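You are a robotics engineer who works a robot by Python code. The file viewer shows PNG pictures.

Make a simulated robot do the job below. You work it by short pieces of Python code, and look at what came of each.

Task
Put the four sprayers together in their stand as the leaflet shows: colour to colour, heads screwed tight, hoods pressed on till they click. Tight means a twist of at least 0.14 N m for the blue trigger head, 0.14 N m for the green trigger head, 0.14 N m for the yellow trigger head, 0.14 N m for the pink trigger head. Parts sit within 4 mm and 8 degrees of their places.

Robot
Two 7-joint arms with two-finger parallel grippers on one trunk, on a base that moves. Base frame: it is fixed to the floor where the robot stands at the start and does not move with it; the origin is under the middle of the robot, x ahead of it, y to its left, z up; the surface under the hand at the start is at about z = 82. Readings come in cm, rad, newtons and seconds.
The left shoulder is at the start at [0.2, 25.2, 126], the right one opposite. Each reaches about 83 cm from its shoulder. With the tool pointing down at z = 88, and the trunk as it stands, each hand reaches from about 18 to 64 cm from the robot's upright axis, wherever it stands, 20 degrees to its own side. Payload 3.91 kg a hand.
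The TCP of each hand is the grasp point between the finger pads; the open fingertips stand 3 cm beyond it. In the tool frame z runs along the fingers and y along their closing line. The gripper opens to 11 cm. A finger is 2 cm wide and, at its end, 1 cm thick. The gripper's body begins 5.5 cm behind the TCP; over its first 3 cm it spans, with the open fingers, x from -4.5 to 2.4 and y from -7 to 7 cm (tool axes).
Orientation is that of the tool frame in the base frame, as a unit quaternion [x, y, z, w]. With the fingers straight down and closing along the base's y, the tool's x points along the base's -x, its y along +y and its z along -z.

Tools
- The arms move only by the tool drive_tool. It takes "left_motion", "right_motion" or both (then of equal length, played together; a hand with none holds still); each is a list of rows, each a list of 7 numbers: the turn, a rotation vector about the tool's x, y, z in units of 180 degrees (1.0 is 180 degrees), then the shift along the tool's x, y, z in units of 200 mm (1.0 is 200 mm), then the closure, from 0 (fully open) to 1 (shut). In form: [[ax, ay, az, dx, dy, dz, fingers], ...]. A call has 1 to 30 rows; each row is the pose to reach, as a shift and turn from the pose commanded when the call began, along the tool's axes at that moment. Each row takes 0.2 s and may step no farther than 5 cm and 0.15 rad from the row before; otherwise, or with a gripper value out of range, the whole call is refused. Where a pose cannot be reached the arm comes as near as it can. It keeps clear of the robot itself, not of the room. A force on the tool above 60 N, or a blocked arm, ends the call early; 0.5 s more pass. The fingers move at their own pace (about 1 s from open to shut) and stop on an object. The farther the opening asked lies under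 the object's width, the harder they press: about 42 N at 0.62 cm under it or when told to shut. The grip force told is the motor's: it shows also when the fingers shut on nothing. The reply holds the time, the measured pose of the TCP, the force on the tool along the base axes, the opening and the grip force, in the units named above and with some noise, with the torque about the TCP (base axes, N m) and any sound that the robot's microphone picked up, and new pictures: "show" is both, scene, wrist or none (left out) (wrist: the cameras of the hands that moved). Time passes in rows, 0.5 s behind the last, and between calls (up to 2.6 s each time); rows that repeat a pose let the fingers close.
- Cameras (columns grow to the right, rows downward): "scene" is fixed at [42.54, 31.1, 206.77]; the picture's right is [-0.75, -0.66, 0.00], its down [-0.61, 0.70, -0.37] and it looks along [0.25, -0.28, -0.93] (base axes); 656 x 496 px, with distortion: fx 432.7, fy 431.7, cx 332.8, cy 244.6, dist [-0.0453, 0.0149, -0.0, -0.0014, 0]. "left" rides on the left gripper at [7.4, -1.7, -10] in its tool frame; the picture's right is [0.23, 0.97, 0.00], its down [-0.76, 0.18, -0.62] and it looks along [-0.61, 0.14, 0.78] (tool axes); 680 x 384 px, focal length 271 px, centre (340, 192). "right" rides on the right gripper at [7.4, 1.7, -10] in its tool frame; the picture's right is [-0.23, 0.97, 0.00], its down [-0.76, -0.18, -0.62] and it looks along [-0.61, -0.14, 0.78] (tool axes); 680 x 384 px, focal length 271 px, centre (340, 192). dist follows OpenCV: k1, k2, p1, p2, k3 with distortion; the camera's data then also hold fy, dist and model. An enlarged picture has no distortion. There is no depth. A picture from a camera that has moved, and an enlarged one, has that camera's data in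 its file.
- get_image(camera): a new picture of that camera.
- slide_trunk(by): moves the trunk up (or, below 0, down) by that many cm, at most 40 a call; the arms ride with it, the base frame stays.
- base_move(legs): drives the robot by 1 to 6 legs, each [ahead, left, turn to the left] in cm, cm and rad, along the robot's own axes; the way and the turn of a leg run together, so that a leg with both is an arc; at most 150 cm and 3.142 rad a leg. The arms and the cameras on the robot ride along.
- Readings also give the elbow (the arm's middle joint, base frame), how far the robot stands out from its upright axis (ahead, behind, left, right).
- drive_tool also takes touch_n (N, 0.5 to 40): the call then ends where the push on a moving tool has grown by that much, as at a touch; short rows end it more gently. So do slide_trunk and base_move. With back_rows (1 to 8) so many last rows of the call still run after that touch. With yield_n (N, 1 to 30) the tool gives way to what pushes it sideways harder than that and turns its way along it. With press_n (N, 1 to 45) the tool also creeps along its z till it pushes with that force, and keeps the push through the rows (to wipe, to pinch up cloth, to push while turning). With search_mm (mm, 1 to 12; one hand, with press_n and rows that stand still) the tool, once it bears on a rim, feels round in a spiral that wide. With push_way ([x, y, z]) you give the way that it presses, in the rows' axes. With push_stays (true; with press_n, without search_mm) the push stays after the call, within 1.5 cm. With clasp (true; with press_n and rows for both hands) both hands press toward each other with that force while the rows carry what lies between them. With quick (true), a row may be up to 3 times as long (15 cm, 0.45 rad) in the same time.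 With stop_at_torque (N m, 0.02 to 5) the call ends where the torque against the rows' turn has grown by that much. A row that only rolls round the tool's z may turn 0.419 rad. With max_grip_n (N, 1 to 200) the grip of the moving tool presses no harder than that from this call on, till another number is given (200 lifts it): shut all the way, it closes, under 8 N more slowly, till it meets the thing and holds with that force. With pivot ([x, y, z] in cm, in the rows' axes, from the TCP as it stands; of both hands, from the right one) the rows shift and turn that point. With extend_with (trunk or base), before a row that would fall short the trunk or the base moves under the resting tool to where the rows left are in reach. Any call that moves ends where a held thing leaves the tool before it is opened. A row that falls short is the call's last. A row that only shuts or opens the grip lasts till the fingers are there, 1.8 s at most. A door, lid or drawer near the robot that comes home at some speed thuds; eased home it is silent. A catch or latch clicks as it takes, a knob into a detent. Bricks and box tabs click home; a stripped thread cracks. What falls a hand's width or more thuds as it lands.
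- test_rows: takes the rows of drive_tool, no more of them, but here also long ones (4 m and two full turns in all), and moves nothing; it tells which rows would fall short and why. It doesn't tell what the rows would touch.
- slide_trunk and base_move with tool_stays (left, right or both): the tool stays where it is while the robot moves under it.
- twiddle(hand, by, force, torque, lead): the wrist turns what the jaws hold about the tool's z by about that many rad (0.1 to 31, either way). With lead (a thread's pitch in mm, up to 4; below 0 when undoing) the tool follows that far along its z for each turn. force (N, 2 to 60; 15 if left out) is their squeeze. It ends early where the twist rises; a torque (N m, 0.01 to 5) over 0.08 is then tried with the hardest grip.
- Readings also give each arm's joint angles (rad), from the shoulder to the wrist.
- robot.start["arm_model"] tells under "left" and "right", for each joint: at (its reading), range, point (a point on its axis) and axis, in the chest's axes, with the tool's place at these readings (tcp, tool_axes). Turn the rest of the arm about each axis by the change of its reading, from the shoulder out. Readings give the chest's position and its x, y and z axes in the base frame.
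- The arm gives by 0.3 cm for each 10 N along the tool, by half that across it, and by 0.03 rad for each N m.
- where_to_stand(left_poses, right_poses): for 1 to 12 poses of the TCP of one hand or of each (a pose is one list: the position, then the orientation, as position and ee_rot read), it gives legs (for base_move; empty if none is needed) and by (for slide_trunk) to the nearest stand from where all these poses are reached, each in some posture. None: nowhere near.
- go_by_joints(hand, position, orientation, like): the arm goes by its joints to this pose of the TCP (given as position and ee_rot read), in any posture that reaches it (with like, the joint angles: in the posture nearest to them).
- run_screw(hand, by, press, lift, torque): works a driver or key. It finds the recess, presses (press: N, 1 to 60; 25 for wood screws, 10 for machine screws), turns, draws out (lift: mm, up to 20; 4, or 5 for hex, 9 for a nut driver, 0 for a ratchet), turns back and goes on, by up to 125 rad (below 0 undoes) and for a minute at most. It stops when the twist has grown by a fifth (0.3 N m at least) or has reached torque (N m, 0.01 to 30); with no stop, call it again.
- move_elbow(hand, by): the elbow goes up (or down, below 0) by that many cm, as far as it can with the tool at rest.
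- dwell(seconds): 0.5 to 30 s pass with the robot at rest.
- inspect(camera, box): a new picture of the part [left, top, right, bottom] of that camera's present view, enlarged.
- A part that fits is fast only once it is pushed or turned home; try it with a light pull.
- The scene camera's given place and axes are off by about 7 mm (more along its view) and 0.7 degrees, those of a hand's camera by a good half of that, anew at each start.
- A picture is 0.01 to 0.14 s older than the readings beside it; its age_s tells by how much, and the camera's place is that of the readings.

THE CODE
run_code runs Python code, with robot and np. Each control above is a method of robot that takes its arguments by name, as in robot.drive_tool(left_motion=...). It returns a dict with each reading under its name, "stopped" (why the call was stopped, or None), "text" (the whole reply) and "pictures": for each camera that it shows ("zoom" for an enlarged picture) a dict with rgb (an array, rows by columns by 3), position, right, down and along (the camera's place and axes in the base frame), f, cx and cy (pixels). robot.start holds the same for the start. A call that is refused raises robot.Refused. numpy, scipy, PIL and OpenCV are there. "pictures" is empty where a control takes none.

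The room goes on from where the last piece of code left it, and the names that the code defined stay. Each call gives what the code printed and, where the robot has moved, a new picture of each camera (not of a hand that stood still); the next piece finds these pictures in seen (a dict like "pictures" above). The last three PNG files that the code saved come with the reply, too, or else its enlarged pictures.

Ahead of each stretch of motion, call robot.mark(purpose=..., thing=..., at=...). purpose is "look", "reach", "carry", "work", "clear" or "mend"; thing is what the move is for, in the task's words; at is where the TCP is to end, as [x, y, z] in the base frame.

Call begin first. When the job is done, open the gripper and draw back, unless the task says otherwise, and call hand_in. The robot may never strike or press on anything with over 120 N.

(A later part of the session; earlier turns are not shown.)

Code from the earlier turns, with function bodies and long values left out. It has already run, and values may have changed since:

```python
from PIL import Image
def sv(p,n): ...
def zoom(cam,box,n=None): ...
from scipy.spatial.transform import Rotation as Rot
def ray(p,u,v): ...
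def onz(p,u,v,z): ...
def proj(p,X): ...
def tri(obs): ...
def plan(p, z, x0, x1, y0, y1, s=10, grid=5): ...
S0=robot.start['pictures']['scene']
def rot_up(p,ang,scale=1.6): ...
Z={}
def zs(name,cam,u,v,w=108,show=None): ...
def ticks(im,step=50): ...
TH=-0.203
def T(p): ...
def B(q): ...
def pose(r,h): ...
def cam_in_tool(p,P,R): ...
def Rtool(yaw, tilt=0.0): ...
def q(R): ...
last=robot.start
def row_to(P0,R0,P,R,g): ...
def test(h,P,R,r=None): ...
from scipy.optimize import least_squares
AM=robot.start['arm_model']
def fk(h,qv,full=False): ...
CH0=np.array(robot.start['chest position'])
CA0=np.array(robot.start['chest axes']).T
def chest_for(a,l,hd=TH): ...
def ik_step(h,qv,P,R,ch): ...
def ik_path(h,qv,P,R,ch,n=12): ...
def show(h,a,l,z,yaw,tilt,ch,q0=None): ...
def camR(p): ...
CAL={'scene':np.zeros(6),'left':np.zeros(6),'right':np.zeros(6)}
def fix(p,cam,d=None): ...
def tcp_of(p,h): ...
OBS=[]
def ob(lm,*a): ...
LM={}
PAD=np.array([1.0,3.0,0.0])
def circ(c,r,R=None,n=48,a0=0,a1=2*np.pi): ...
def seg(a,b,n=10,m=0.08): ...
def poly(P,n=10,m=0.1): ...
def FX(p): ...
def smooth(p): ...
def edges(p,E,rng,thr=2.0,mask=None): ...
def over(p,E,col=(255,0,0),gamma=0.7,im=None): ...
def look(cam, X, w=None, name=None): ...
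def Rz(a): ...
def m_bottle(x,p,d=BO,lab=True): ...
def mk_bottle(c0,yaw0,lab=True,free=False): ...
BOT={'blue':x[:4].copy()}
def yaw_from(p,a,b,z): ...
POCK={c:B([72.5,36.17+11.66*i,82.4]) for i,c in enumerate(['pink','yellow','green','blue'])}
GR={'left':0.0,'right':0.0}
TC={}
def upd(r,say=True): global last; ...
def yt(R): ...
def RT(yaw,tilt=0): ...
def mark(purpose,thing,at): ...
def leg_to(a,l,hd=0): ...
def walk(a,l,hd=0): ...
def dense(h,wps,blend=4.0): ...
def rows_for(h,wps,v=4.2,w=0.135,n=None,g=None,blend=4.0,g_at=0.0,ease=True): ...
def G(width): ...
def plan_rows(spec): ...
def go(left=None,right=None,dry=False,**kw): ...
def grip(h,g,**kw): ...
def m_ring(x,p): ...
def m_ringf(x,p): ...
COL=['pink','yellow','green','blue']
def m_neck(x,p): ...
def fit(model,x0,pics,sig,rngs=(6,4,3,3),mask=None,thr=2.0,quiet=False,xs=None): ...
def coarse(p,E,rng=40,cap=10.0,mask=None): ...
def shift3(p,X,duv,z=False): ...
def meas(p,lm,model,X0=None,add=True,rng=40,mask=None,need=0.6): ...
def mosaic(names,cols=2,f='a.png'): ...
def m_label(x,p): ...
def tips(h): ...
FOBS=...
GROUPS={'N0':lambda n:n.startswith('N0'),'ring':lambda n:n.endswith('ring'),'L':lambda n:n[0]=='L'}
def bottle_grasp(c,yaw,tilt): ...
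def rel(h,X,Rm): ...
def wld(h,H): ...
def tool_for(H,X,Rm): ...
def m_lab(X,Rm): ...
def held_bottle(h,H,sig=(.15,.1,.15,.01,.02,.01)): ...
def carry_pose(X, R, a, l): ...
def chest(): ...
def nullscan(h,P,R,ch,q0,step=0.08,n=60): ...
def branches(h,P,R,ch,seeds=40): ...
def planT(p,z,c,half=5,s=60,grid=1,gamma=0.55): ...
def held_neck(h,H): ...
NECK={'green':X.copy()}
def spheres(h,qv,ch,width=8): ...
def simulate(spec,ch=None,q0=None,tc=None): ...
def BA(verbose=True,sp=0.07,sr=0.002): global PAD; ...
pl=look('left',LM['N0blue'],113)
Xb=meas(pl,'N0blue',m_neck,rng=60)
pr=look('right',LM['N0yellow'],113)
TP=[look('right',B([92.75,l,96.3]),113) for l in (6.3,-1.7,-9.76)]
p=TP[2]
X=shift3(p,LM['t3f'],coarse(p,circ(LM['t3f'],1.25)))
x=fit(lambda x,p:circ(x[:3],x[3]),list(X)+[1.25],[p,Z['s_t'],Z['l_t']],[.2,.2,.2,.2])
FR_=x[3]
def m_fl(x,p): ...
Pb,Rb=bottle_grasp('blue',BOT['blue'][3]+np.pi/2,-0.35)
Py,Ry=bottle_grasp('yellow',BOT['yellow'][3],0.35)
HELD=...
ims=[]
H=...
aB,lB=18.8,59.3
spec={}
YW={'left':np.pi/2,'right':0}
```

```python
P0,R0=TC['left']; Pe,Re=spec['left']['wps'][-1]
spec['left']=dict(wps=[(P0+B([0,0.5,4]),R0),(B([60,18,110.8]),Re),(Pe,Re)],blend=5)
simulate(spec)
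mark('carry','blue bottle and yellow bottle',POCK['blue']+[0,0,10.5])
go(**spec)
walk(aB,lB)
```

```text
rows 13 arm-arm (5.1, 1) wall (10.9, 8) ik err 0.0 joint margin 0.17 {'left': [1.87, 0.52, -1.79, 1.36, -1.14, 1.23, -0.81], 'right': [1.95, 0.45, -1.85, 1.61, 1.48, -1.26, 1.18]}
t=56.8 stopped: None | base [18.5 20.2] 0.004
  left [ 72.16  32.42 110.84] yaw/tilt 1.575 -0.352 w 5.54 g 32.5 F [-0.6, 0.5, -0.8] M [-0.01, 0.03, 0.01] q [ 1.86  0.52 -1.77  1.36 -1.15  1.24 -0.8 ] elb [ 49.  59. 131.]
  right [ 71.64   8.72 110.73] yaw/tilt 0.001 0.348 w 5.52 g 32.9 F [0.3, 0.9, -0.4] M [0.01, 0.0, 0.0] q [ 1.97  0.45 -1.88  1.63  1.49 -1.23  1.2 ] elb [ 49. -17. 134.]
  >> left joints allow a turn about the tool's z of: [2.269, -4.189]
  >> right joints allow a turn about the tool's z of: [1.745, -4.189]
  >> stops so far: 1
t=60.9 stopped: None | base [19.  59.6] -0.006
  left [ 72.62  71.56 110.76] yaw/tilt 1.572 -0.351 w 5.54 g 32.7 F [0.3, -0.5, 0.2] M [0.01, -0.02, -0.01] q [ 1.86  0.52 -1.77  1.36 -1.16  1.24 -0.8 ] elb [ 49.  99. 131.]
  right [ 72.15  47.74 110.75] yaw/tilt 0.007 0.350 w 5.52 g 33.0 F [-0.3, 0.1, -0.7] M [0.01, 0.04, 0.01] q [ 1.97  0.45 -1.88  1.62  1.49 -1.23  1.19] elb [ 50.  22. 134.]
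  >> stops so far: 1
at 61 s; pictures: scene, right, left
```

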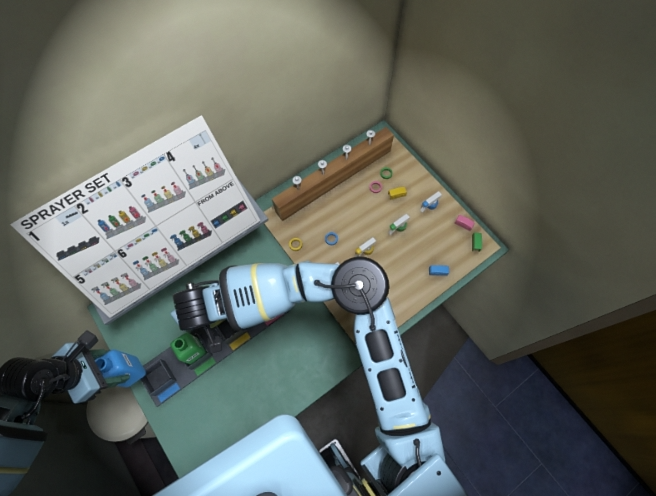

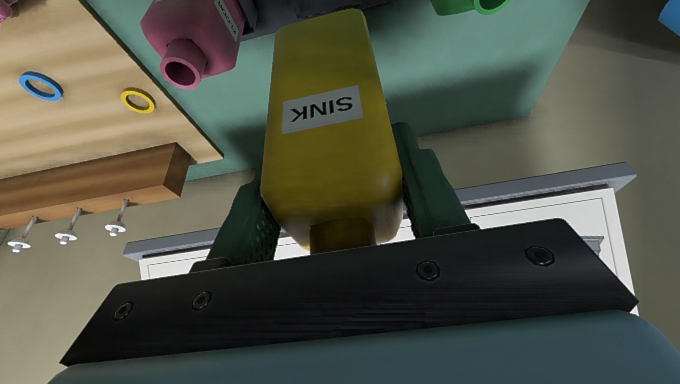

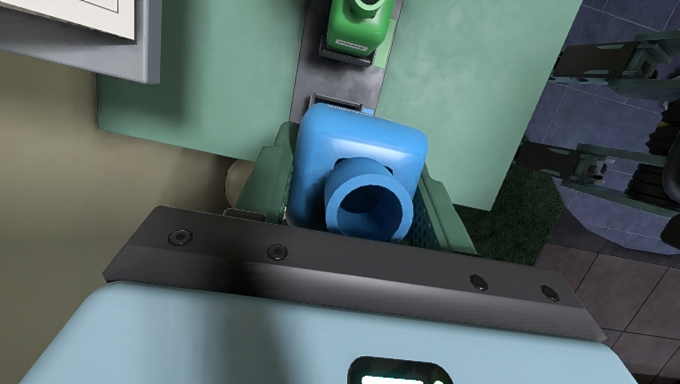

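```python
for uv in [(0,305),(60,310),(88,318)]: print('floor/wall',T(onz(S0,*uv,0)).round(0))
X,Rm=wld('left',HELD['left']); p=look('left',X,170)
x=fit(lambda x,p:np.vstack([circ(X+x,1.04,Rm),circ(X+x,1.38,Rm)]),np.zeros(3),[p],[.2,.2,.2],rngs=(14,9,5,3)); HELD['left']=rel('left',X+x,Rm); print(HELD['left'][0])
HELD['right']=held_bottle('right',HELD['right'],sig=(.15,.1,.15,.005,.01,.005)); print(HELD['right'][0])
spec={}
for h,c in (('left','blue'),('right','yellow')):
    P,R=tool_for(HELD[h],POCK[c]+[0,0,15.0+5.5],Rz(TH+YW[h])); spec[h]=dict(wps=[(P,R)],v=3)
simulate(spec); go(**spec)
p=look('left',POCK['blue']+[0,0,4],220); p2=look('right',POCK['yellow']+[0,0,4],220)
mosaic([planT(p,86.95,POCK['blue']),planT(p2,86.95,POCK['yellow'])])
for h in HELD: X,Rm=wld(h,HELD[h]); print(T(X),T(X-15*Rm[:,2]))
```

```text
floor/wall [176. 140.   0.]
floor/wall [155. 117.   0.]
floor/wall [143. 107.  -0.]
  fit n=71 good=0.58 med=0.50 [0.034 0.027 0.041]
[ 1.867 -0.028 -4.173]
  fit n=64 good=1.00 med=0.13 [-0.003 -0.01  -0.     0.001 -0.001 -0.001]
[-1.929 -0.012 -4.17 ]
rows 6 arm-arm (10.1, 4) wall (50.5, 0) ik err 0.0 joint margin 0.58 {'left': [1.67, 0.5, -1.84, 1.33, -1.25, 1.05, -0.85], 'right': [1.78, 0.41, -1.99, 1.58, 1.3, -1.07, 1.28]}
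t=62.6 stopped: None | base [19.  59.6] -0.006
  left [72.32 71.09 99.03] yaw/tilt 1.573 -0.352 w 5.54 g 33.0 F [0.4, -0.4, -1.1] M [0.0, 0.0, 0.0] q [ 1.66  0.5  -1.82  1.32 -1.26  1.06 -0.84] elb [ 50.  97. 124.]
  right [71.85 47.93 98.8 ] yaw/tilt 0.008 0.349 w 5.52 g 32.2 F [0.2, -0.4, 0.3] M [-0.02, -0.03, 0.01] q [ 1.78  0.42 -1.98  1.59  1.29 -1.08  1.28] elb [ 51.  23. 128.]
  >> left joints allow a turn about the tool's z of: [2.094, -4.189]
  >> right joints allow a turn about the tool's z of: [1.745, -4.189]
  >> stops so far: 1
[ 72.334  70.778 103.595] [72.305 70.75  88.595]
[ 72.24   47.934 103.379] [72.343 47.953 88.38 ]
at 63 s; pictures: scene, right, left, a.png
```

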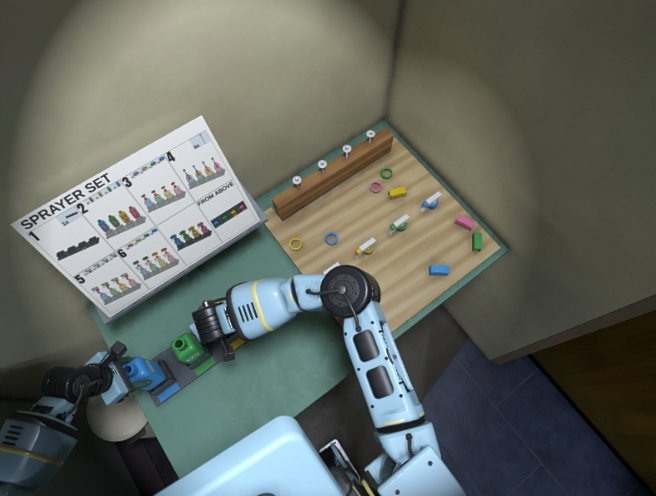

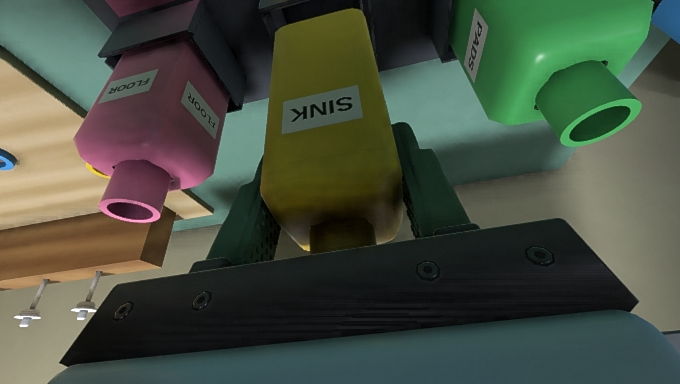

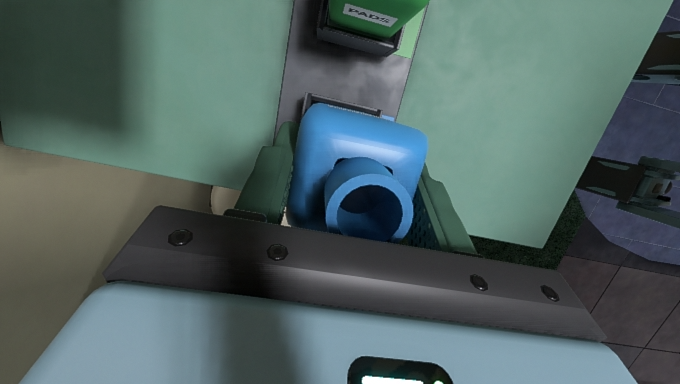

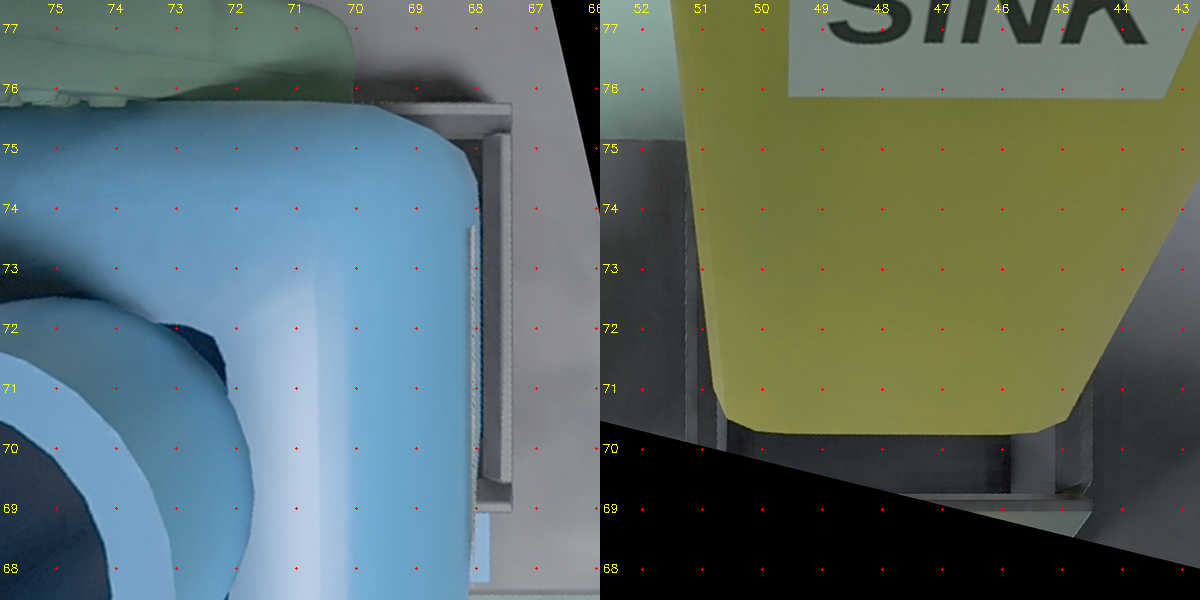

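```python
spec={}
for h,dv in (('left',[0.04,0.04,-6.2]),('right',[0.03,-0.06,-6.0])):
    P,R=TC[h]; spec[h]=dict(wps=[(P+B(dv),R)],v=1.0,ease=False)
go(**spec,touch_n=6)
for h in HELD: X,Rm=wld(h,HELD[h]); print(T(X))
```

```text
t=65.7 stopped: stopped in row 7 (left hand): the force on the tool changed by as much as was asked; the commanded pose now lies on the row's line, as far along as the tool got | base [19.  59.6] -0.006
  left [72.38 71.24 93.22] yaw/tilt 1.572 -0.350 w 5.54 g 32.8 F [0.2, -0.6, 1.4] M [0.06, -0.03, 0.01] q [ 1.56  0.46 -1.84  1.25 -1.3   0.99 -0.89] elb [ 50.  97. 121.]
  right [72.   47.66 93.14] yaw/tilt 0.007 0.342 w 5.52 g 33.2 F [1.1, -0.5, -1.2] M [-0.02, -0.08, 0.05] q [ 1.68  0.39 -2.02  1.52  1.22 -1.    1.3 ] elb [ 51.  24. 124.]
  >> left joints allow a turn about the tool's z of: [2.094, -4.189]
  >> right joints allow a turn about the tool's z of: [2.793, -4.363]
  >> stops so far: 1
  >> stopped in row 7 (left hand): the force on the tool changed by as much as was asked; the commanded pose now lies on the row's line, as far along as the tool got
[72.405 70.92  97.782]
[72.421 47.661 97.716]
at 66 s; pictures: scene, right, left
```

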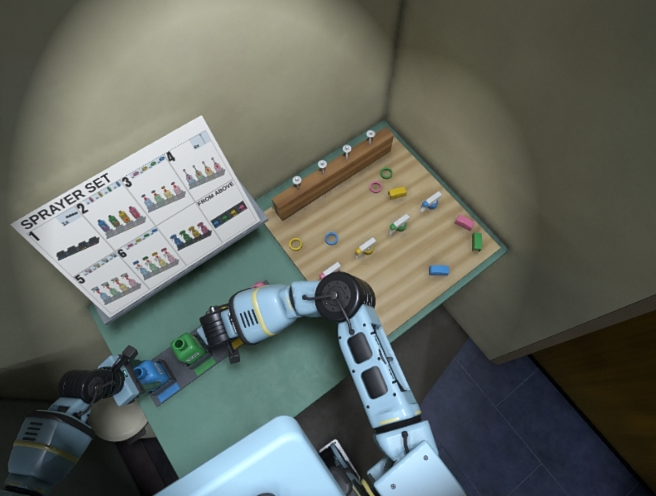

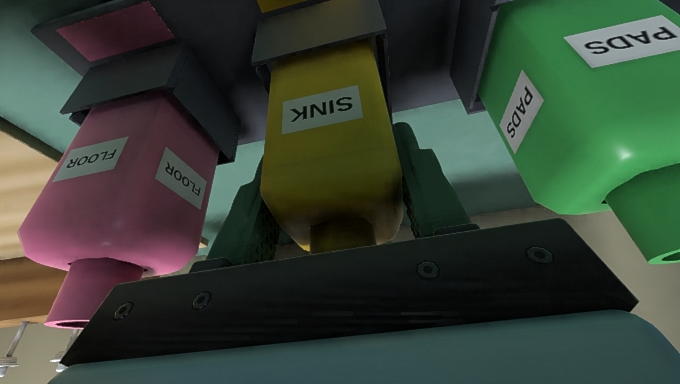

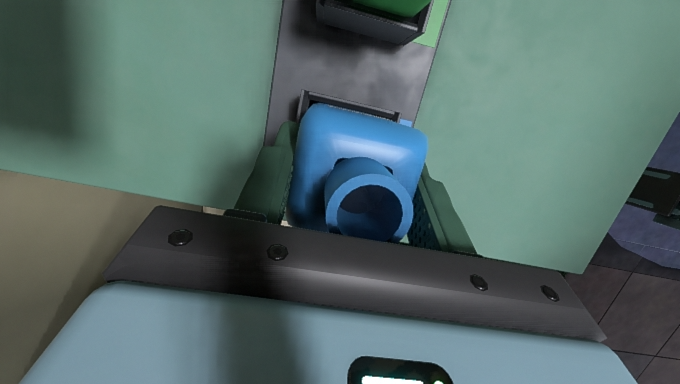

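```python
NECK['blue']=wld('left',HELD['left'])[0]; NECK['yellow']=wld('right',HELD['right'])[0]
mark('clear','blue bottle and yellow bottle',TC['left'][0]-12*TC['left'][1][:,2])
GR.update(left=G(7.5),right=G(7.5))
upd(robot.drive_tool(left_motion=[[0,0,0,0,0,0,G(7.5)]],right_motion=[[0,0,0,0,0,0,G(7.5)]]))
import re
for z in (86.3,98):
  for a in (82,85,88,91,94,97,100):
    t=test('right',B([a,59.6-25.2,z]),RT(0)); m=re.search(r'the last pose[^;)]*',t)
    print(z,a-19,m.group(0) if m else t[:200])
```

```text
t=66.3 stopped: None | base [19.  59.6] -0.006
  left [72.37 71.23 93.21] yaw/tilt 1.572 -0.350 w 7.52 g 0.0 F [-0.3, 0.5, -0.5] M [0.01, 0.01, -0.01] q [ 1.56  0.46 -1.84  1.25 -1.3   0.99 -0.89] elb [ 50.  97. 121.]
  right [72.01 47.67 93.18] yaw/tilt 0.007 0.343 w 7.51 g 0.2 F [-0.4, 0.2, -0.2] M [0.01, 0.01, 0.0] q [ 1.68  0.39 -2.02  1.52  1.22 -1.    1.3 ] elb [ 51.  24. 125.]
  >> left joints allow a turn about the tool's z of: [2.094, -4.189]
  >> right joints allow a turn about the tool's z of: [2.793, -4.363]
  >> stops so far: 1
86.3 63 the last pose is in reach with the trunk moved by -10.0 cm
86.3 66 the last pose is in reach with the trunk moved by -15.0 cm
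86.3 69 the last pose is in reach with the trunk moved by -10.0 cm
86.3 72 the last pose is in reach with the trunk moved by -20.0 cm
86.3 75 the last pose from here
86.3 78 the last pose from here
86.3 81 the last pose from here
98 63 every row is in reach
98 66 the last pose is in reach with the trunk moved by -15.0 cm
98 69 the last pose is in reach with the trunk moved by -10.0 cm
98 72 the last pose from here
98 75 the last pose from here
98 78 the last pose from here
98 81 the last pose from here
at 66 s; pictures: scene, right, left
```

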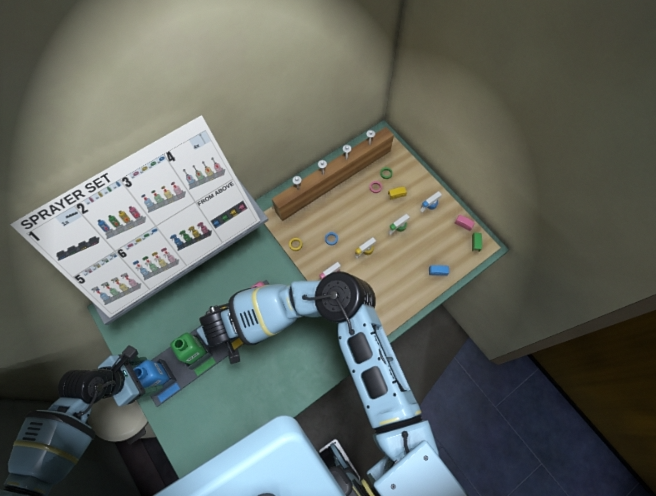

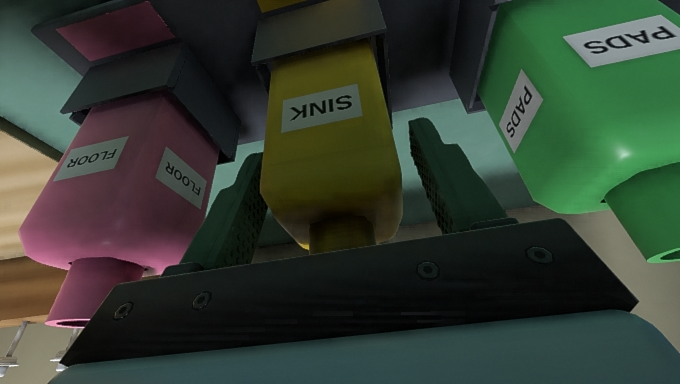

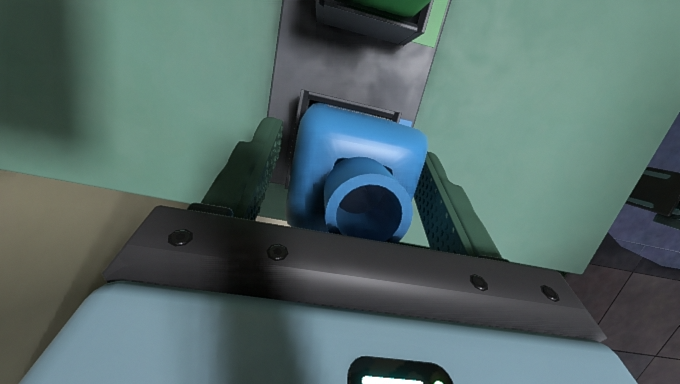

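```python
def chest_for(a,l,hd=0,C=None,A=None):
    Q=Rz(TH+hd); return B([a,l,0])+Q@(CH0 if C is None else C), Q@(CA0 if A is None else A)
def carry_pose(X,R,a,l,hd=0):
    x,y,th=last['robot x, y, heading']; Q=Rz(th-TH-hd); return np.array([x,y,0])+Q@(np.array(X)-B([a,l,0])),Q@R
aA,lA,hA=18.8,17.5,-0.08
Hl=(B([76.5,18.5,104]),RT(0.5)); Hr=(B([76.5,-11,104]),RT(-0.15))
spec={}
for h,Hh in (('left',Hl),('right',Hr)):
    P,R=TC[h]; spec[h]=dict(wps=[(P-11.5*R[:,2],R),carry_pose(*Hh,aA,lA,hA)],g=G(5.6),g_at=0.45); print(T(spec[h]['wps'][0][0]),T(spec[h]['wps'][1][0]))
qs=simulate(spec)
chA=chest_for(aA,lA,hA)
for h in qs: print(h,[T(s[:3]).round(0).tolist() for s in spheres(h,qs[h],chA)[[5]]])
go(**spec,dry=True)
```

```text
[ 72.348  75.174 104.015] [ 76.446  64.894 104.   ]
[ 68.14   47.67  104.007] [ 78.627  35.474 104.   ]
rows 13 arm-arm (10.7, 0) wall (48.4, 7) ik err 0.0 joint margin 0.49 {'left': [1.75, 0.08, -1.83, 0.89, -1.36, 1.41, -1.79], 'right': [1.77, 0.42, -1.88, 0.97, 1.79, -1.39, 0.59]}
left [[54.0, 40.0, 127.0]]
right [[48.0, -21.0, 128.0]]
rows 13 every row is in reach
at 66 s; pictures: scene
```

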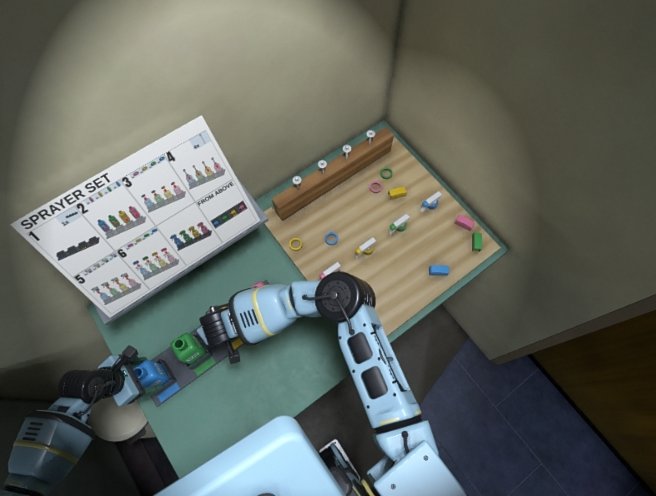

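```python
for h in spec: spec[h]=dict(wps=spec[h]['wps'][:1],v=3.5)
go(**spec)
mark('reach','yellow ring and pink ring',LM['yring']+[0,0,2.4])
upd(robot.slide_trunk(by=-13,tool_stays='both')); print(last['text'])
```

```text
t=68.0 stopped: None | base [19.  59.6] -0.006
  left [ 72.37  75.19 104.03] yaw/tilt 1.573 -0.352 w 7.52 g 0.0 F [-0.1, 0.1, -0.6] M [-0.01, 0.01, 0.0] q [ 1.73  0.6  -1.78  1.38 -1.23  1.16 -0.87] elb [ 48. 101. 127.]
  right [ 68.02  47.78 104.17] yaw/tilt 0.005 0.342 w 7.51 g 0.0 F [0.4, 0.0, -0.2] M [-0.01, 0.0, 0.01] q [ 1.88  0.49 -1.95  1.79  1.34 -1.17  1.36] elb [ 49.  21. 131.]
  >> left joints allow a turn about the tool's z of: [2.094, -4.189]
  >> right joints allow a turn about the tool's z of: [1.745, -4.363]
  >> stops so far: 1
t=70.6 stopped: None | base [19.  59.6] -0.006
  left [ 72.36  75.21 104.05] yaw/tilt 1.571 -0.351 w 7.52 g 0.0 F [0.4, 0.2, -0.2] M [-0.04, 0.0, 0.0] q [ 2.28  0.74 -1.59  1.67 -1.19  1.4  -0.64] elb [ 52. 105. 118.]
  right [ 68.05  47.8  104.42] yaw/tilt 0.009 0.344 w 7.51 g 0.1 F [-0.6, 0.2, 0.3] M [0.01, 0.03, 0.02] q [ 2.41  0.59 -1.66  2.    1.54 -1.49  1.4 ] elb [ 53.  18. 122.]
  >> stops so far: 1
time: 70.6
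left_position: [86.02, 59.08, 103.92]
left_ee_rot: [-0.622, 0.764, -0.111, -0.135]
left_wrist_force: [0.4, 0.2, -0.2]
left_wrist_torque: [-0.04, 0.0, 0.0]
left_width: 7.52
left_grip_force: 0.0
left_joint angles: [2.283, 0.74, -1.59, 1.667, -1.19, 1.4, -0.639]
left_elbow: [71.9, 92.19, 117.95]
right_position: [76.22, 33.08, 104.14]
right_ee_rot: [0.095, 0.981, -0.018, 0.17]
right_wrist_force: [-0.6, 0.2, 0.3]
right_wrist_torque: [0.01, 0.03, 0.02]
right_width: 7.51
right_grip_force: 0.1
right_joint angles: [2.414, 0.588, -1.662, 1.998, 1.541, -1.489, 1.4]
right_elbow: [55.79, 6.71, 121.98]
trunk travel left (down, up): [-38.4, 13.0]
robot x, y, heading: [30.61, 54.57, -0.209]
stands out: [58.8, 29.6, 52.2, 47.5]
chest position: [35.48, 53.16, 113.02]
chest axes: [[0.8631, -0.1805, -0.4718], [0.2047, 0.9788, 0.0], [0.4618, -0.0966, 0.8817]]
stops so far: 1
at 71 s; pictures: scene, right, left
```

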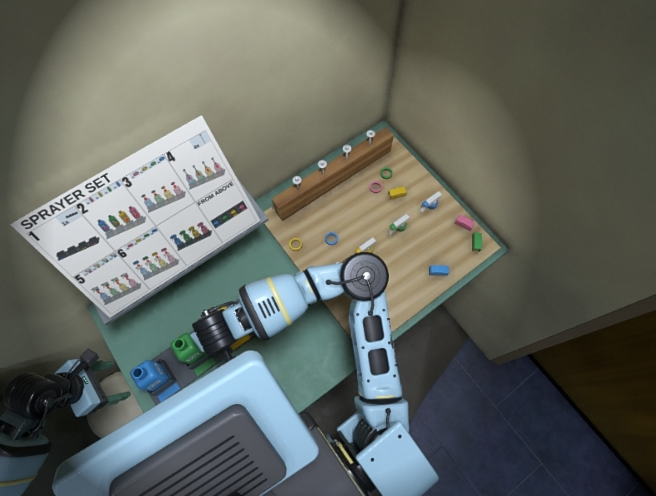

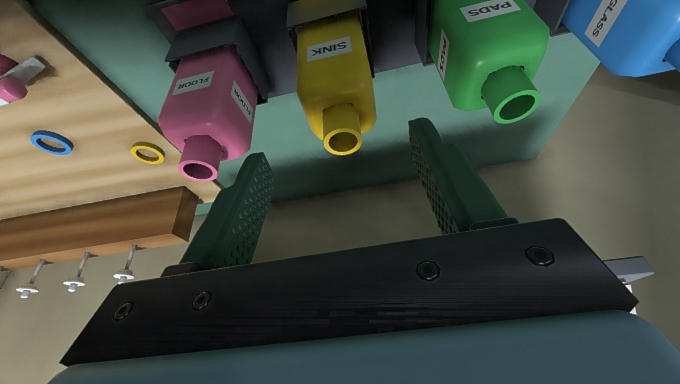

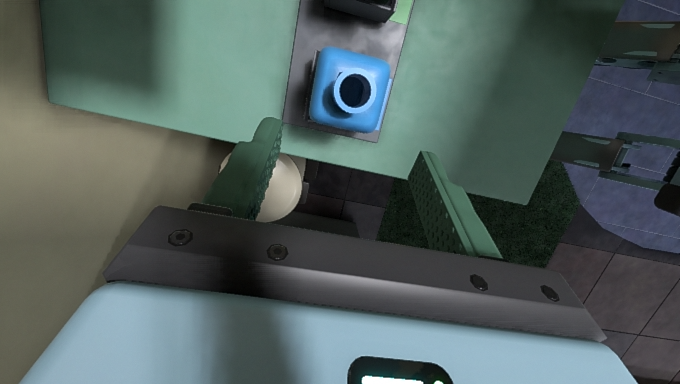

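```python
def body_rel():
    x,y,th=last['robot x, y, heading']; C,A=chest(); return Rz(-th)@(C-[x,y,0]),Rz(-th)@A
CH1,CA1=body_rel(); print(CH1)
GROUPS['N1']=lambda n:n.startswith('N1')
for c in COL:
    LM['N1'+c]=POCK[c]+[0,0,15.0]
    for h in (['left'] if c=='blue' else ['right']):
        X=meas(look(h,LM['N1'+c],113),'N1'+c,m_neck,rng=60); 
    LM['N1'+c]=X
for c in ('pink','yellow','green','blue'): meas(look('scene',LM['N1'+c]),'N1'+c,m_neck,rng=15,need=0.8)
for c in COL: print(c,T(LM['N1'+c]))
aA,lA,hA=18.8,17.5,-0.08
chA=chest_for(aA,lA,hA,CH1,CA1)
ZB=83.15
def ring_grasp(n,yaw,tilt=0.0):
    R=RT(yaw,tilt); return np.r_[LM[n][:2],ZB+0.2+np.sin(abs(tilt))]-3*R[:,2],R
Gl=ring_grasp('yring',0.5); Gr=ring_grasp('pring',-0.15)
Hl=(B([80.5,18.5,104]),Gl[1]); Hr=(B([81.5,-13,104]),Gr[1])
spec={h:dict(wps=[carry_pose(*Hh,aA,lA,hA)],g=G(5.4)) for h,Hh in (('left',Hl),('right',Hr))}
qs=simulate(spec)
qs2=simulate(dict(left=dict(wps=[Gl]),right=dict(wps=[Gr])),chA,qs,dict(left=Hl,right=Hr))
go(**spec,dry=True)
for uv in [(279,218),(273,197),(392,150)]: print(T(onz(FX(dict(S0,cam='scene')),*uv,ZB)),T(onz(FX(dict(S0,cam='scene')),*uv,92.2)))
```

```text
[  5.057  -0.369 113.02 ]
    N1pink right moved [ 0.01  0.13 -0.05] good 1.00
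    N1yellow right moved [-0.05  0.05  0.  ] good 1.00
    N1green right moved [-0.03  0.08  0.04] good 0.99
    N1blue left moved [-0.08 -0.06 -0.06] good 1.00
    N1pink scene moved [ 0.85 -0.14  0.3 ] good 0.12
    N1yellow scene moved [ 0.27 -0.37  0.09] good 0.24
    N1green scene moved [-0.04 -0.15 -0.03] good 1.00
    N1blue scene moved [0.03 0.01 0.01] good 1.00
pink [72.467 36.232 97.807]
yellow [72.425 47.74  97.861]
green [72.423 59.372 97.902]
blue [72.407 70.85  97.803]
rows 10 arm-arm (13.0, 3) wall (45.3, 3) ik err 0.0 joint margin 0.33 {'left': [2.29, 0.16, -1.64, 1.01, -1.36, 1.66, -1.7], 'right': [2.3, 0.48, -1.69, 1.0, 1.76, -1.68, 0.59]}
rows 7 arm-arm (16.2, 0) wall (4.5, 2) ik err 0.0 joint margin 0.35 {'left': [2.03, 0.11, -1.75, 0.93, -1.49, 1.4, -1.75], 'right': [2.03, 0.46, -1.76, 0.94, 1.67, -1.39, 0.55]}
rows 10 every row is in reach
[92.702 16.971 83.15 ] [88.462 18.574 92.2  ]
[100.066  14.25   83.15 ] [95.284 16.053 92.2  ]
[ 90.58  -27.847  83.15 ] [ 86.496 -22.946  92.2  ]
at 71 s; pictures: scene, 376_zoom.png, 378_zoom.png, 380_zoom.png
```

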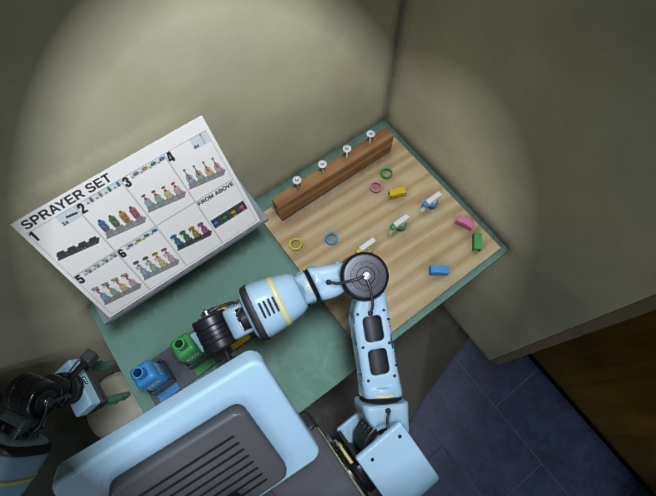

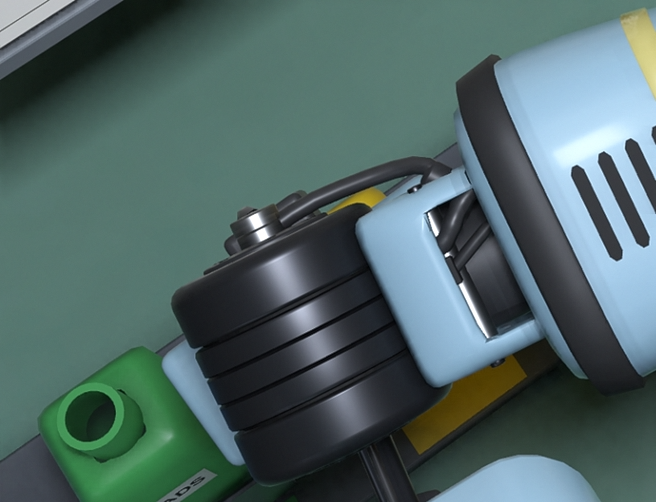

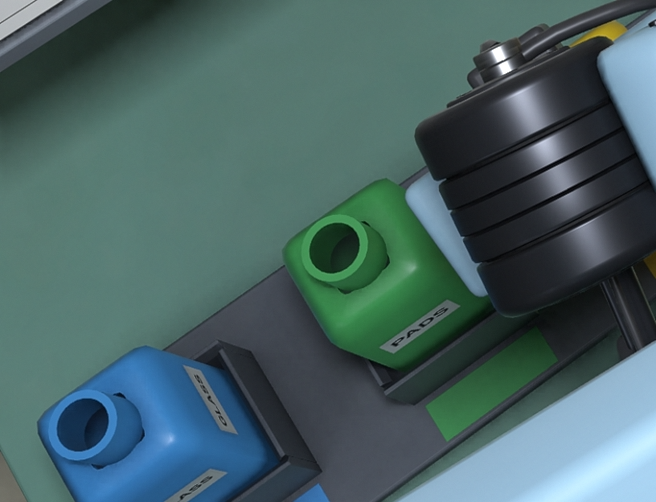

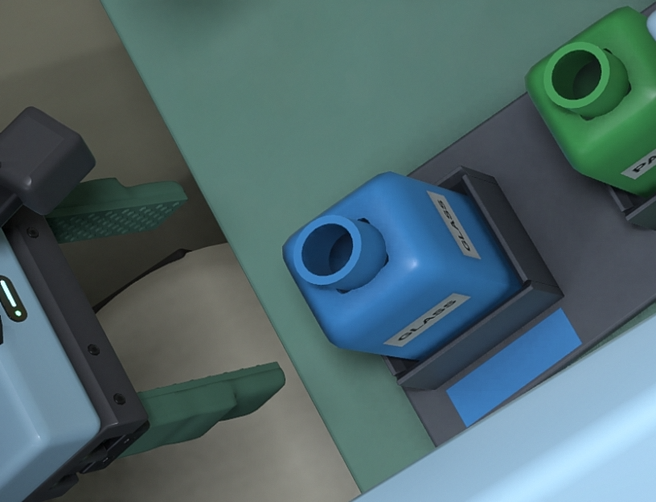

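```python
BOXES={'rack':([90.9,-26.5,83],[95.3,16.5,92.3]),'tubes':([91.3,-20.3,92],[94.4,9.9,98.6]),'table':([41,-34,70],[102,80,83.15]),'heads':([65,-27,83],[69.3,21,89.3]),'leaflet':([95,18,82],[120,80,125])}
for c in COL:
    t=T(LM['N1'+c]); BOXES[c]=([t[0]-2.8,t[1]-2.8,82],[t[0]+2.8,t[1]+2.8,95.3]); BOXES[c+'_n']=([t[0]-1.4,t[1]-1.4,95],[t[0]+1.4,t[1]+1.4,97.9])
def box_clear(S):
    out=(99,''); Pt=np.array([T(s[:3]) for s in S])
    for n,(lo,hi) in BOXES.items():
        d=np.linalg.norm(np.maximum(np.maximum(np.array(lo)-Pt,Pt-np.array(hi)),0),axis=1)-S[:,3]
        out=min(out,(round(float(d.min()),1),n+':%d'%d.argmin()))
    return out
def simulate(spec,ch=None,q0=None,tc=None):
    ch=ch or chest(); keep=dict(TC)
    if tc: TC.update(tc)
    m=plan_rows(spec); N=len(next(iter(m.values()))); qs={h:np.array((q0 or {}).get(h,last[h+'_joint angles'])) for h in ('left','right')}
    worst=(99,); wall=(99,); err=0; lim=(9,); bx={h:(99,) for h in qs}; fg={h:(99,) for h in qs}
    for i in range(N):
        S={}
        for h in qs:
            if h+'_motion' in m:
                rw=np.array(m[h+'_motion'][i]); P0,R0=TC[h]
                qs[h],e,_=ik_step(h,qs[h],P0+R0@rw[3:6]*20,R0@Rot.from_rotvec(rw[:3]*np.pi).as_matrix(),ch); err=max(err,e)
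                rg=np.array(AM[h]['range']); mg=np.minimum(qs[h]-rg[:,0],rg[:,1]-qs[h]); lim=min(lim,(round(float(mg.min()),2),h[0]+str(mg.argmin()+1)))
            S[h]=spheres(h,qs[h],ch,11*(1-(m[h+'_motion'][i][6] if h+'_motion' in m else GR[h])))
            bx[h]=min(bx[h],box_clear(S[h][:18])+(i,)); fg[h]=min(fg[h],box_clear(S[h][18:])+(i,))
        D=np.linalg.norm(S['left'][:,None,:3]-S['right'][None,:,:3],axis=-1)-S['left'][:,None,3]-S['right'][None,:,3]
        worst=min(worst,(round(float(D.min()),1),i)); 
        wall=min(wall,(round(float(min(T(s[:3])[1]-s[3]+34.5 for h in S for s in S[h])),1),i))
    TC.update(keep)
    print('rows',N,'arm-arm',worst,'wall',wall,'ik err %.1f'%err,'joint',lim,'| arm/box',bx,'| fingers',fg,{h:qs[h].round(2).tolist() for h in qs})
    return qs
aA,lA,hA=18.8,18.5,-0.05
chA=chest_for(aA,lA,hA,CH1,CA1)
Hl=(B([80.5,18.5,104]),Gl[1]); Hr=(B([82,-13.5,104]),Gr[1])
spec={h:dict(wps=[carry_pose(*Hh,aA,lA,hA)],g=G(5.4)) for h,Hh in (('left',Hl),('right',Hr))}
qs=simulate(spec)
qs2=simulate(dict(left=dict(wps=[Gl],g=G(5.4)),right=dict(wps=[Gr],g=G(5.4))),chA,qs,dict(left=Hl,right=Hr))
```

```text
rows 11 arm-arm (13.2, 3) wall (44.0, 4) ik err 0.0 joint (0.32, 'r6') | arm/box {'left': (7.3, 'leaflet:12', 10), 'right': (5.2, 'leaflet:12', 10)} | fingers {'left': (2.8, 'blue_n:5', 3), 'right': (3.3, 'pink_n:2', 3)} {'left': [2.29, 0.07, -1.64, 0.92, -1.36, 1.67, -1.74], 'right': [2.31, 0.54, -1.7, 1.01, 1.75, -1.68, 0.57]}
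rows 7 arm-arm (16.6, 0) wall (4.2, 2) ik err 0.0 joint (0.34, 'r6') | arm/box {'left': (2.5, 'rack:14', 6), 'right': (3.1, 'tubes:15', 5)} | fingers {'left': (-0.0, 'table:2', 6), 'right': (-0.0, 'table:5', 6)} {'left': [2.02, 0.02, -1.75, 0.83, -1.48, 1.41, -1.79], 'right': [2.04, 0.54, -1.76, 1.0, 1.66, -1.39, 0.55]}
at 71 s; pictures: none, as the robot has not moved
```

```python
mark('reach','yellow ring and pink ring',Gl[0])
go(**spec); walk(aA,lA,hA)
spec=dict(left=dict(wps=[(Gl[0]+[0,0,3],Gl[1])],v=3.5),right=dict(wps=[(Gr[0]+[0,0,3],Gr[1])],v=3.5))
simulate(spec)
if last['stopped'] is None: go(**spec)
```

```text
t=74.1 stopped: None | base [19.  59.6] -0.006
  left [ 80.72  62.4  103.91] yaw/tilt 0.545 0.004 w 5.41 g 0.0 F [-1.2, 1.6, -0.1] M [0.0, -0.01, -0.04] q [ 2.28  0.05 -1.63  0.88 -1.37  1.67 -1.75] elb [ 59.  83. 119.]
  right [ 82.04  31.44 104.17] yaw/tilt -0.048 0.040 w 5.48 g 5.3 F [-38.9, 25.0, 3.1] M [-0.84, -1.67, 1.24] q [ 2.31  0.58 -1.68  1.12  1.72 -1.66  0.58] elb [ 54.  18. 119.]
  >> left joints allow a turn about the tool's z of: [1.222, -4.887]
  >> right joints allow a turn about the tool's z of: [2.443, -3.491]
  >> stops so far: 1
t=78.1 stopped: None | base [19.4 17.7] -0.047
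  left [ 81.09  17.42 103.56] yaw/tilt 0.496 0.002 w 5.4 g 0.1 F [-0.4, -0.5, 0.2] M [0.02, 0.0, -0.01] q [ 2.28  0.04 -1.63  0.88 -1.38  1.67 -1.76] elb [ 59.  39. 119.]
  right [ 81.96 -14.44 103.65] yaw/tilt -0.159 -0.007 w 5.37 g 0.1 F [-0.1, 0.0, -0.7] M [0.01, -0.01, 0.01] q [ 2.3   0.54 -1.68  1.01  1.74 -1.7   0.57] elb [ 53. -24. 119.]
  >> stops so far: 1
rows 7 arm-arm (16.5, 0) wall (3.7, 2) ik err 0.0 joint (0.33, 'r6') | arm/box {'left': (4.0, 'tubes:14', 5), 'right': (3.1, 'tubes:15', 6)} | fingers {'left': (3.0, 'table:2', 6), 'right': (3.0, 'table:2', 6)} {'left': [2.07, 0.06, -1.72, 0.89, -1.47, 1.46, -1.77], 'right': [2.08, 0.54, -1.73, 1.02, 1.66, -1.45, 0.58]}
t=80.0 stopped: None | base [19.4 17.7] -0.047
  left [81.6  18.05 89.57] yaw/tilt 0.487 0.008 w 5.4 g 0.2 F [-0.6, 0.1, -1.0] M [-0.01, 0.02, 0.0] q [ 2.07  0.07 -1.71  0.92 -1.49  1.46 -1.76] elb [ 60.  40. 112.]
  right [ 82.18 -13.87  89.59] yaw/tilt -0.134 0.015 w 5.37 g 0.0 F [-7.2, 1.9, 3.0] M [0.01, -0.49, 0.4] q [ 2.09  0.56 -1.73  1.06  1.66 -1.44  0.57] elb [ 53. -24. 112.]
  >> left joints allow a turn about the tool's z of: [1.222, -4.712]
  >> right joints allow a turn about the tool's z of: [2.443, -3.491]
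  >> the left wrist leant on something, up to 26 N
  >> stops so far: 1
at 80 s; pictures: scene, right, left
```

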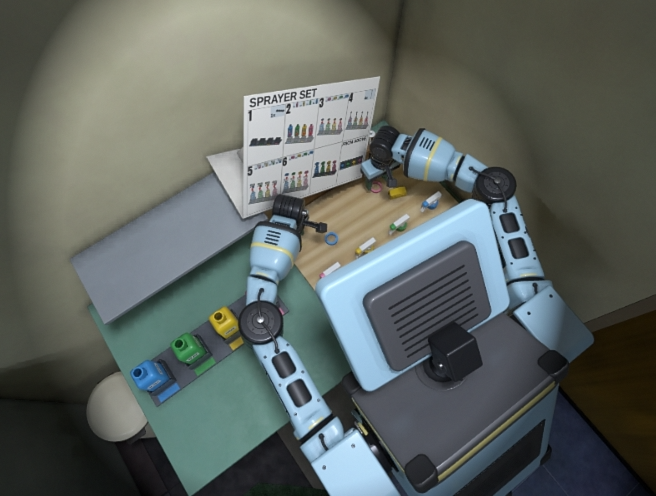

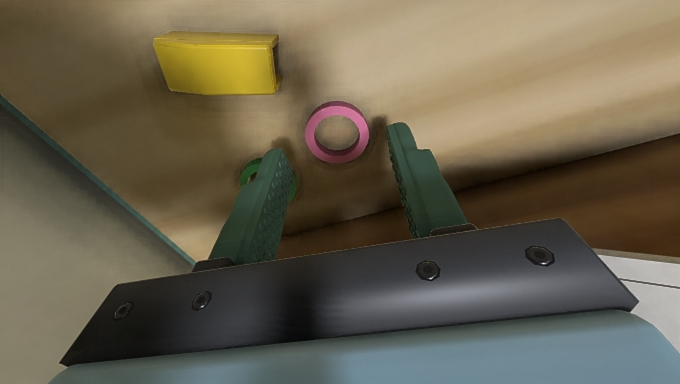

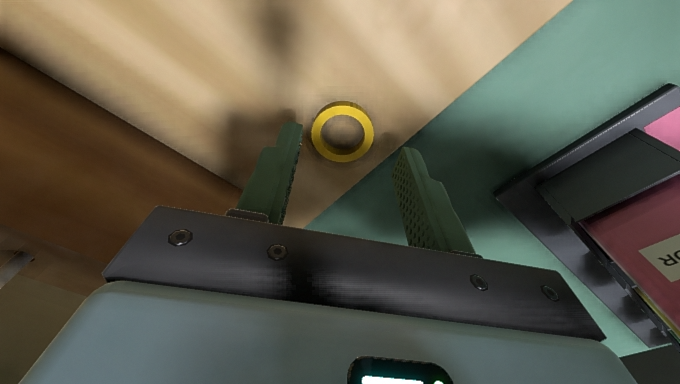

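```python
import os,glob
print(last['text'])
fs=sorted(os.listdir('.')); print(len(fs),[f for f in fs if 'zoom' not in f])
zoom('scene',[190,60,430,250],'a.png'); zoom('scene',[310,100,430,200],'b.png'); zoom('scene',[195,135,335,245],'c.png')
```

```text
time: 80.0
left_position: [83.45, 1.31, 89.48]
left_ee_rot: [-0.142, 0.99, -0.001, 0.003]
left_wrist_force: [-0.6, 0.1, -1.0]
left_wrist_torque: [-0.01, 0.02, 0.0]
left_width: 5.4
left_grip_force: 0.2
left_joint angles: [2.068, 0.066, -1.712, 0.915, -1.487, 1.457, -1.759]
left_elbow: [66.7, 27.0, 111.5]
right_position: [77.74, -30.18, 89.72]
right_ee_rot: [0.167, 0.986, 0.001, 0.008]
right_wrist_force: [-7.2, 1.9, 3.0]
right_wrist_torque: [0.01, -0.49, 0.4]
right_width: 5.37
right_grip_force: 0.0
right_joint angles: [2.087, 0.557, -1.731, 1.056, 1.658, -1.438, 0.574]
right_elbow: [47.38, -34.56, 111.84]
left joints allow a turn about the tool's z of: [1.222, -4.712]
right joints allow a turn about the tool's z of: [2.443, -3.491]
the left wrist leant on something, up to 26 N
trunk travel left (down, up): [-38.3, 13.1]
robot x, y, heading: [22.54, 13.43, -0.25]
stands out: [69.6, 30.0, 31.8, 47.3]
chest position: [26.61, 12.52, 112.67]
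chest axes: [[0.853, -0.2211, -0.4727], [0.2506, 0.9681, -0.0006], [0.4578, -0.1179, 0.8812]]
stops so far: 1
10 ['.link', '.mark', '.new', '.shown', 'a.png', 'b.png', 'c.png', 'now.json', 'pics', 'printed.txt']
at 80 s; pictures: a.png, b.png, c.png
```

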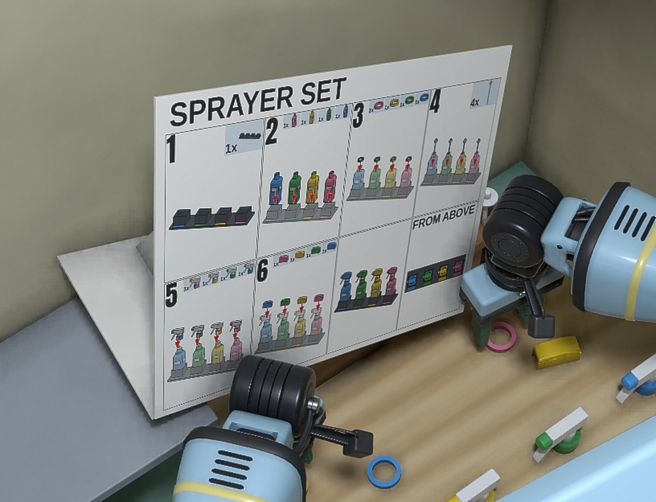

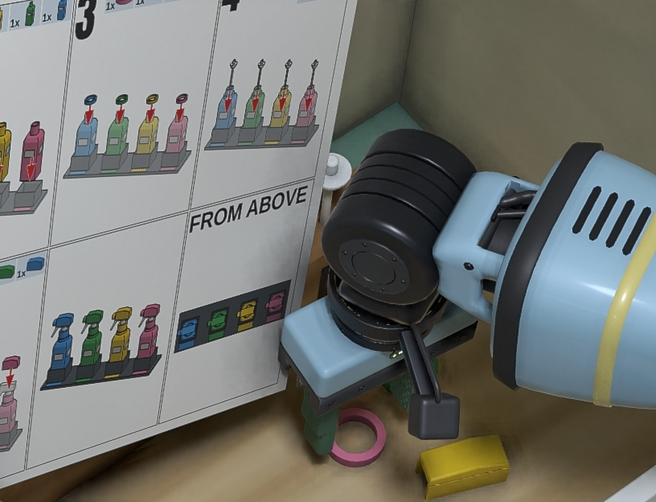

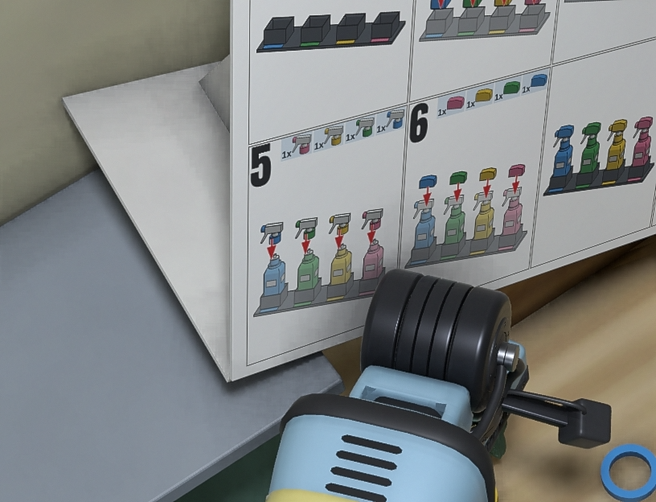

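```python
fs=sorted(os.listdir('pics')); print(len(fs)); print(fs[:40]); print(fs[-30:])
im=Image.open('pics/'+[f for f in fs if 'right' in f][-1]); print(im.info)
```

```text
708
['000_left.json', '000_left.png', '000_right.json', '000_right.png', '000_scene.json', '000_scene.png', '001_left.json', '001_left.png', '001_right.json', '001_right.png', '001_scene.json', '001_scene.png', '002_zoom.json', '002_zoom.png', '003_zoom.json', '003_zoom.png', '004_zoom.json', '004_zoom.png', '005_zoom.json', '005_zoom.png', '006_zoom.json', '006_zoom.png', '007_zoom.json', '007_zoom.png', '008_zoom.json', '008_zoom.png', '009_zoom.json', '009_zoom.png', '010_zoom.json', '010_zoom.png', '011_zoom.json', '011_zoom.png', '012_zoom.json', '012_zoom.png', '013_zoom.json', '013_zoom.png', '014_zoom.json', '014_zoom.png', '015_zoom.json', '015_zoom.png']
['382_right.json', '382_right.png', '382_scene.json', '382_scene.png', '385_left.json', '385_left.png', '386_right.json', '386_right.png', '387_scene.json', '387_scene.png', '388_left.json', '388_left.png', '389_right.json', '389_right.png', '392_left.json', '392_left.png', '393_right.json', '393_right.png', '394_left.json', '394_left.png', '394_right.json', '394_right.png', '394_scene.json', '394_scene.png', '395_zoom.json', '395_zoom.png', '396_zoom.json', '396_zoom.png', '397_zoom.json', '397_zoom.png']
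{}
at 80 s; pictures: none, as the robot has not moved
```

```python
import json
print(open('pics/386_right.json').read())
def load(n):
    d=json.load(open('pics/%s.json'%n)); d['rgb']=np.array(Image.open('pics/%s.png'%n).convert('RGB')); d['cam']=n.split('_')[1]
    for k in ('position','right','down','along'): d[k]=np.array(d[k],float)
    return d
seenpos={}
for f in fs:
    if f.endswith('.json') and ('left' in f or 'right' in f):
        d=json.load(open('pics/'+f)); k=(f[4:-5],)+tuple(np.round(np.array(d['position'])/1.5).astype(int))
        if k not in seenpos: seenpos[k]=f[:-5]; print(f[:-5],T(d['position']).round(1),T(d['along']).round(2))
```

```text
{"position": [79.57, 17.88, 113.84], "right": [0.4611, 0.8874, 0.0064], "down": [0.6699, -0.3528, 0.6533], "along": [0.582, -0.2969, -0.7571], "f": 270.9, "cx": 340.0, "cy": 192.0, "age_s": 0.028}
000_left [ 35.6  22.7 125.4] [ 0.57  0.26 -0.78]
000_right [ 48.4 -20.9 117.7] [ 0.62 -0.02 -0.78]
095_left [ 58.6  25.2 125.4] [ 0.6   0.16 -0.78]
096_right [ 63.9 -19.8 117.7] [ 0.61 -0.12 -0.78]
140_left [ 55.5   8.3 112.3] [ 0.31  0.54 -0.78]
141_right [ 81.7 -15.4 109.7] [-0.31 -0.76 -0.57]
163_left [ 55.4   8.3 103.8] [ 0.31  0.54 -0.78]
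164_right [ 81.  -17.5 101. ] [-0.32 -0.76 -0.56]
177_left [ 65.1  20.3 112.8] [ 0.6   0.16 -0.78]
178_right [ 62.7   0.2 110.2] [ 0.82 -0.11 -0.56]
180_left [ 64.8  32.4 112.7] [ 0.61  0.16 -0.78]
181_right [ 62.4  12.1 110.2] [ 0.82 -0.12 -0.56]
192_left [ 64.9  32.3 115.8] [ 0.61  0.16 -0.78]
217_right [ 62.3  12.  110. ] [ 0.82 -0.12 -0.56]
219_left [ 64.8  57.8 115.9] [ 0.61  0.14 -0.78]
220_right [ 61.6  37.7 110. ] [ 0.82 -0.14 -0.56]
240_left [ 64.9  57.1 108.6] [ 0.61  0.16 -0.78]
251_right [ 61.9  37.9 106.2] [ 0.81 -0.14 -0.56]
260_right [ 61.6  37.9 100.8] [ 0.81 -0.14 -0.57]
273_left [ 53.8  28.5 114.8] [-0.2   0.26 -0.94]
274_right [ 71.9  27.9 110.5] [ 0.8  -0.29 -0.53]
276_left [ 53.7   0.9 114.8] [-0.2   0.26 -0.94]
277_right [ 71.9   0.3 110.4] [ 0.8  -0.29 -0.53]
299_left [ 54.8  -2.5 105.6] [-0.2   0.26 -0.94]
300_right [ 75.5  -0.2 100.4] [ 0.8  -0.29 -0.53]
313_left [ 73.9  28.9 122.8] [-0.14  0.3  -0.94]
314_right [ 61.3  10.4 117.6] [ 0.84 -0.14 -0.53]
316_left [ 74.3  68.  122.7] [-0.14  0.3  -0.94]
317_right [ 61.8  49.4 117.6] [ 0.84 -0.14 -0.53]
325_left [ 74.   67.6 111. ] [-0.14  0.3  -0.94]
326_right [ 61.5  49.6 105.6] [ 0.84 -0.14 -0.53]
334_left [ 74.1  67.7 105.1] [-0.14  0.3  -0.94]
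335_right [ 61.7  49.3 100. ] [ 0.83 -0.14 -0.53]
359_left [ 74.1  71.7 116. ] [-0.14  0.3  -0.94]
360_right [ 57.7  49.5 111.1] [ 0.83 -0.14 -0.53]
385_left [ 75.2  57.1 113.9] [ 0.45  0.43 -0.78]
386_right [ 74.3  33.6 113.8] [ 0.63 -0.17 -0.76]
388_left [ 75.4  12.4 113.5] [ 0.47  0.41 -0.78]
389_right [ 75.  -11.6 113.7] [ 0.57 -0.23 -0.79]
392_left [75.8 13.1 99.5] [ 0.48  0.41 -0.78]
393_right [ 74.9 -11.2  99.5] [ 0.59 -0.22 -0.77]
at 80 s; pictures: none, as the robot has not moved
```

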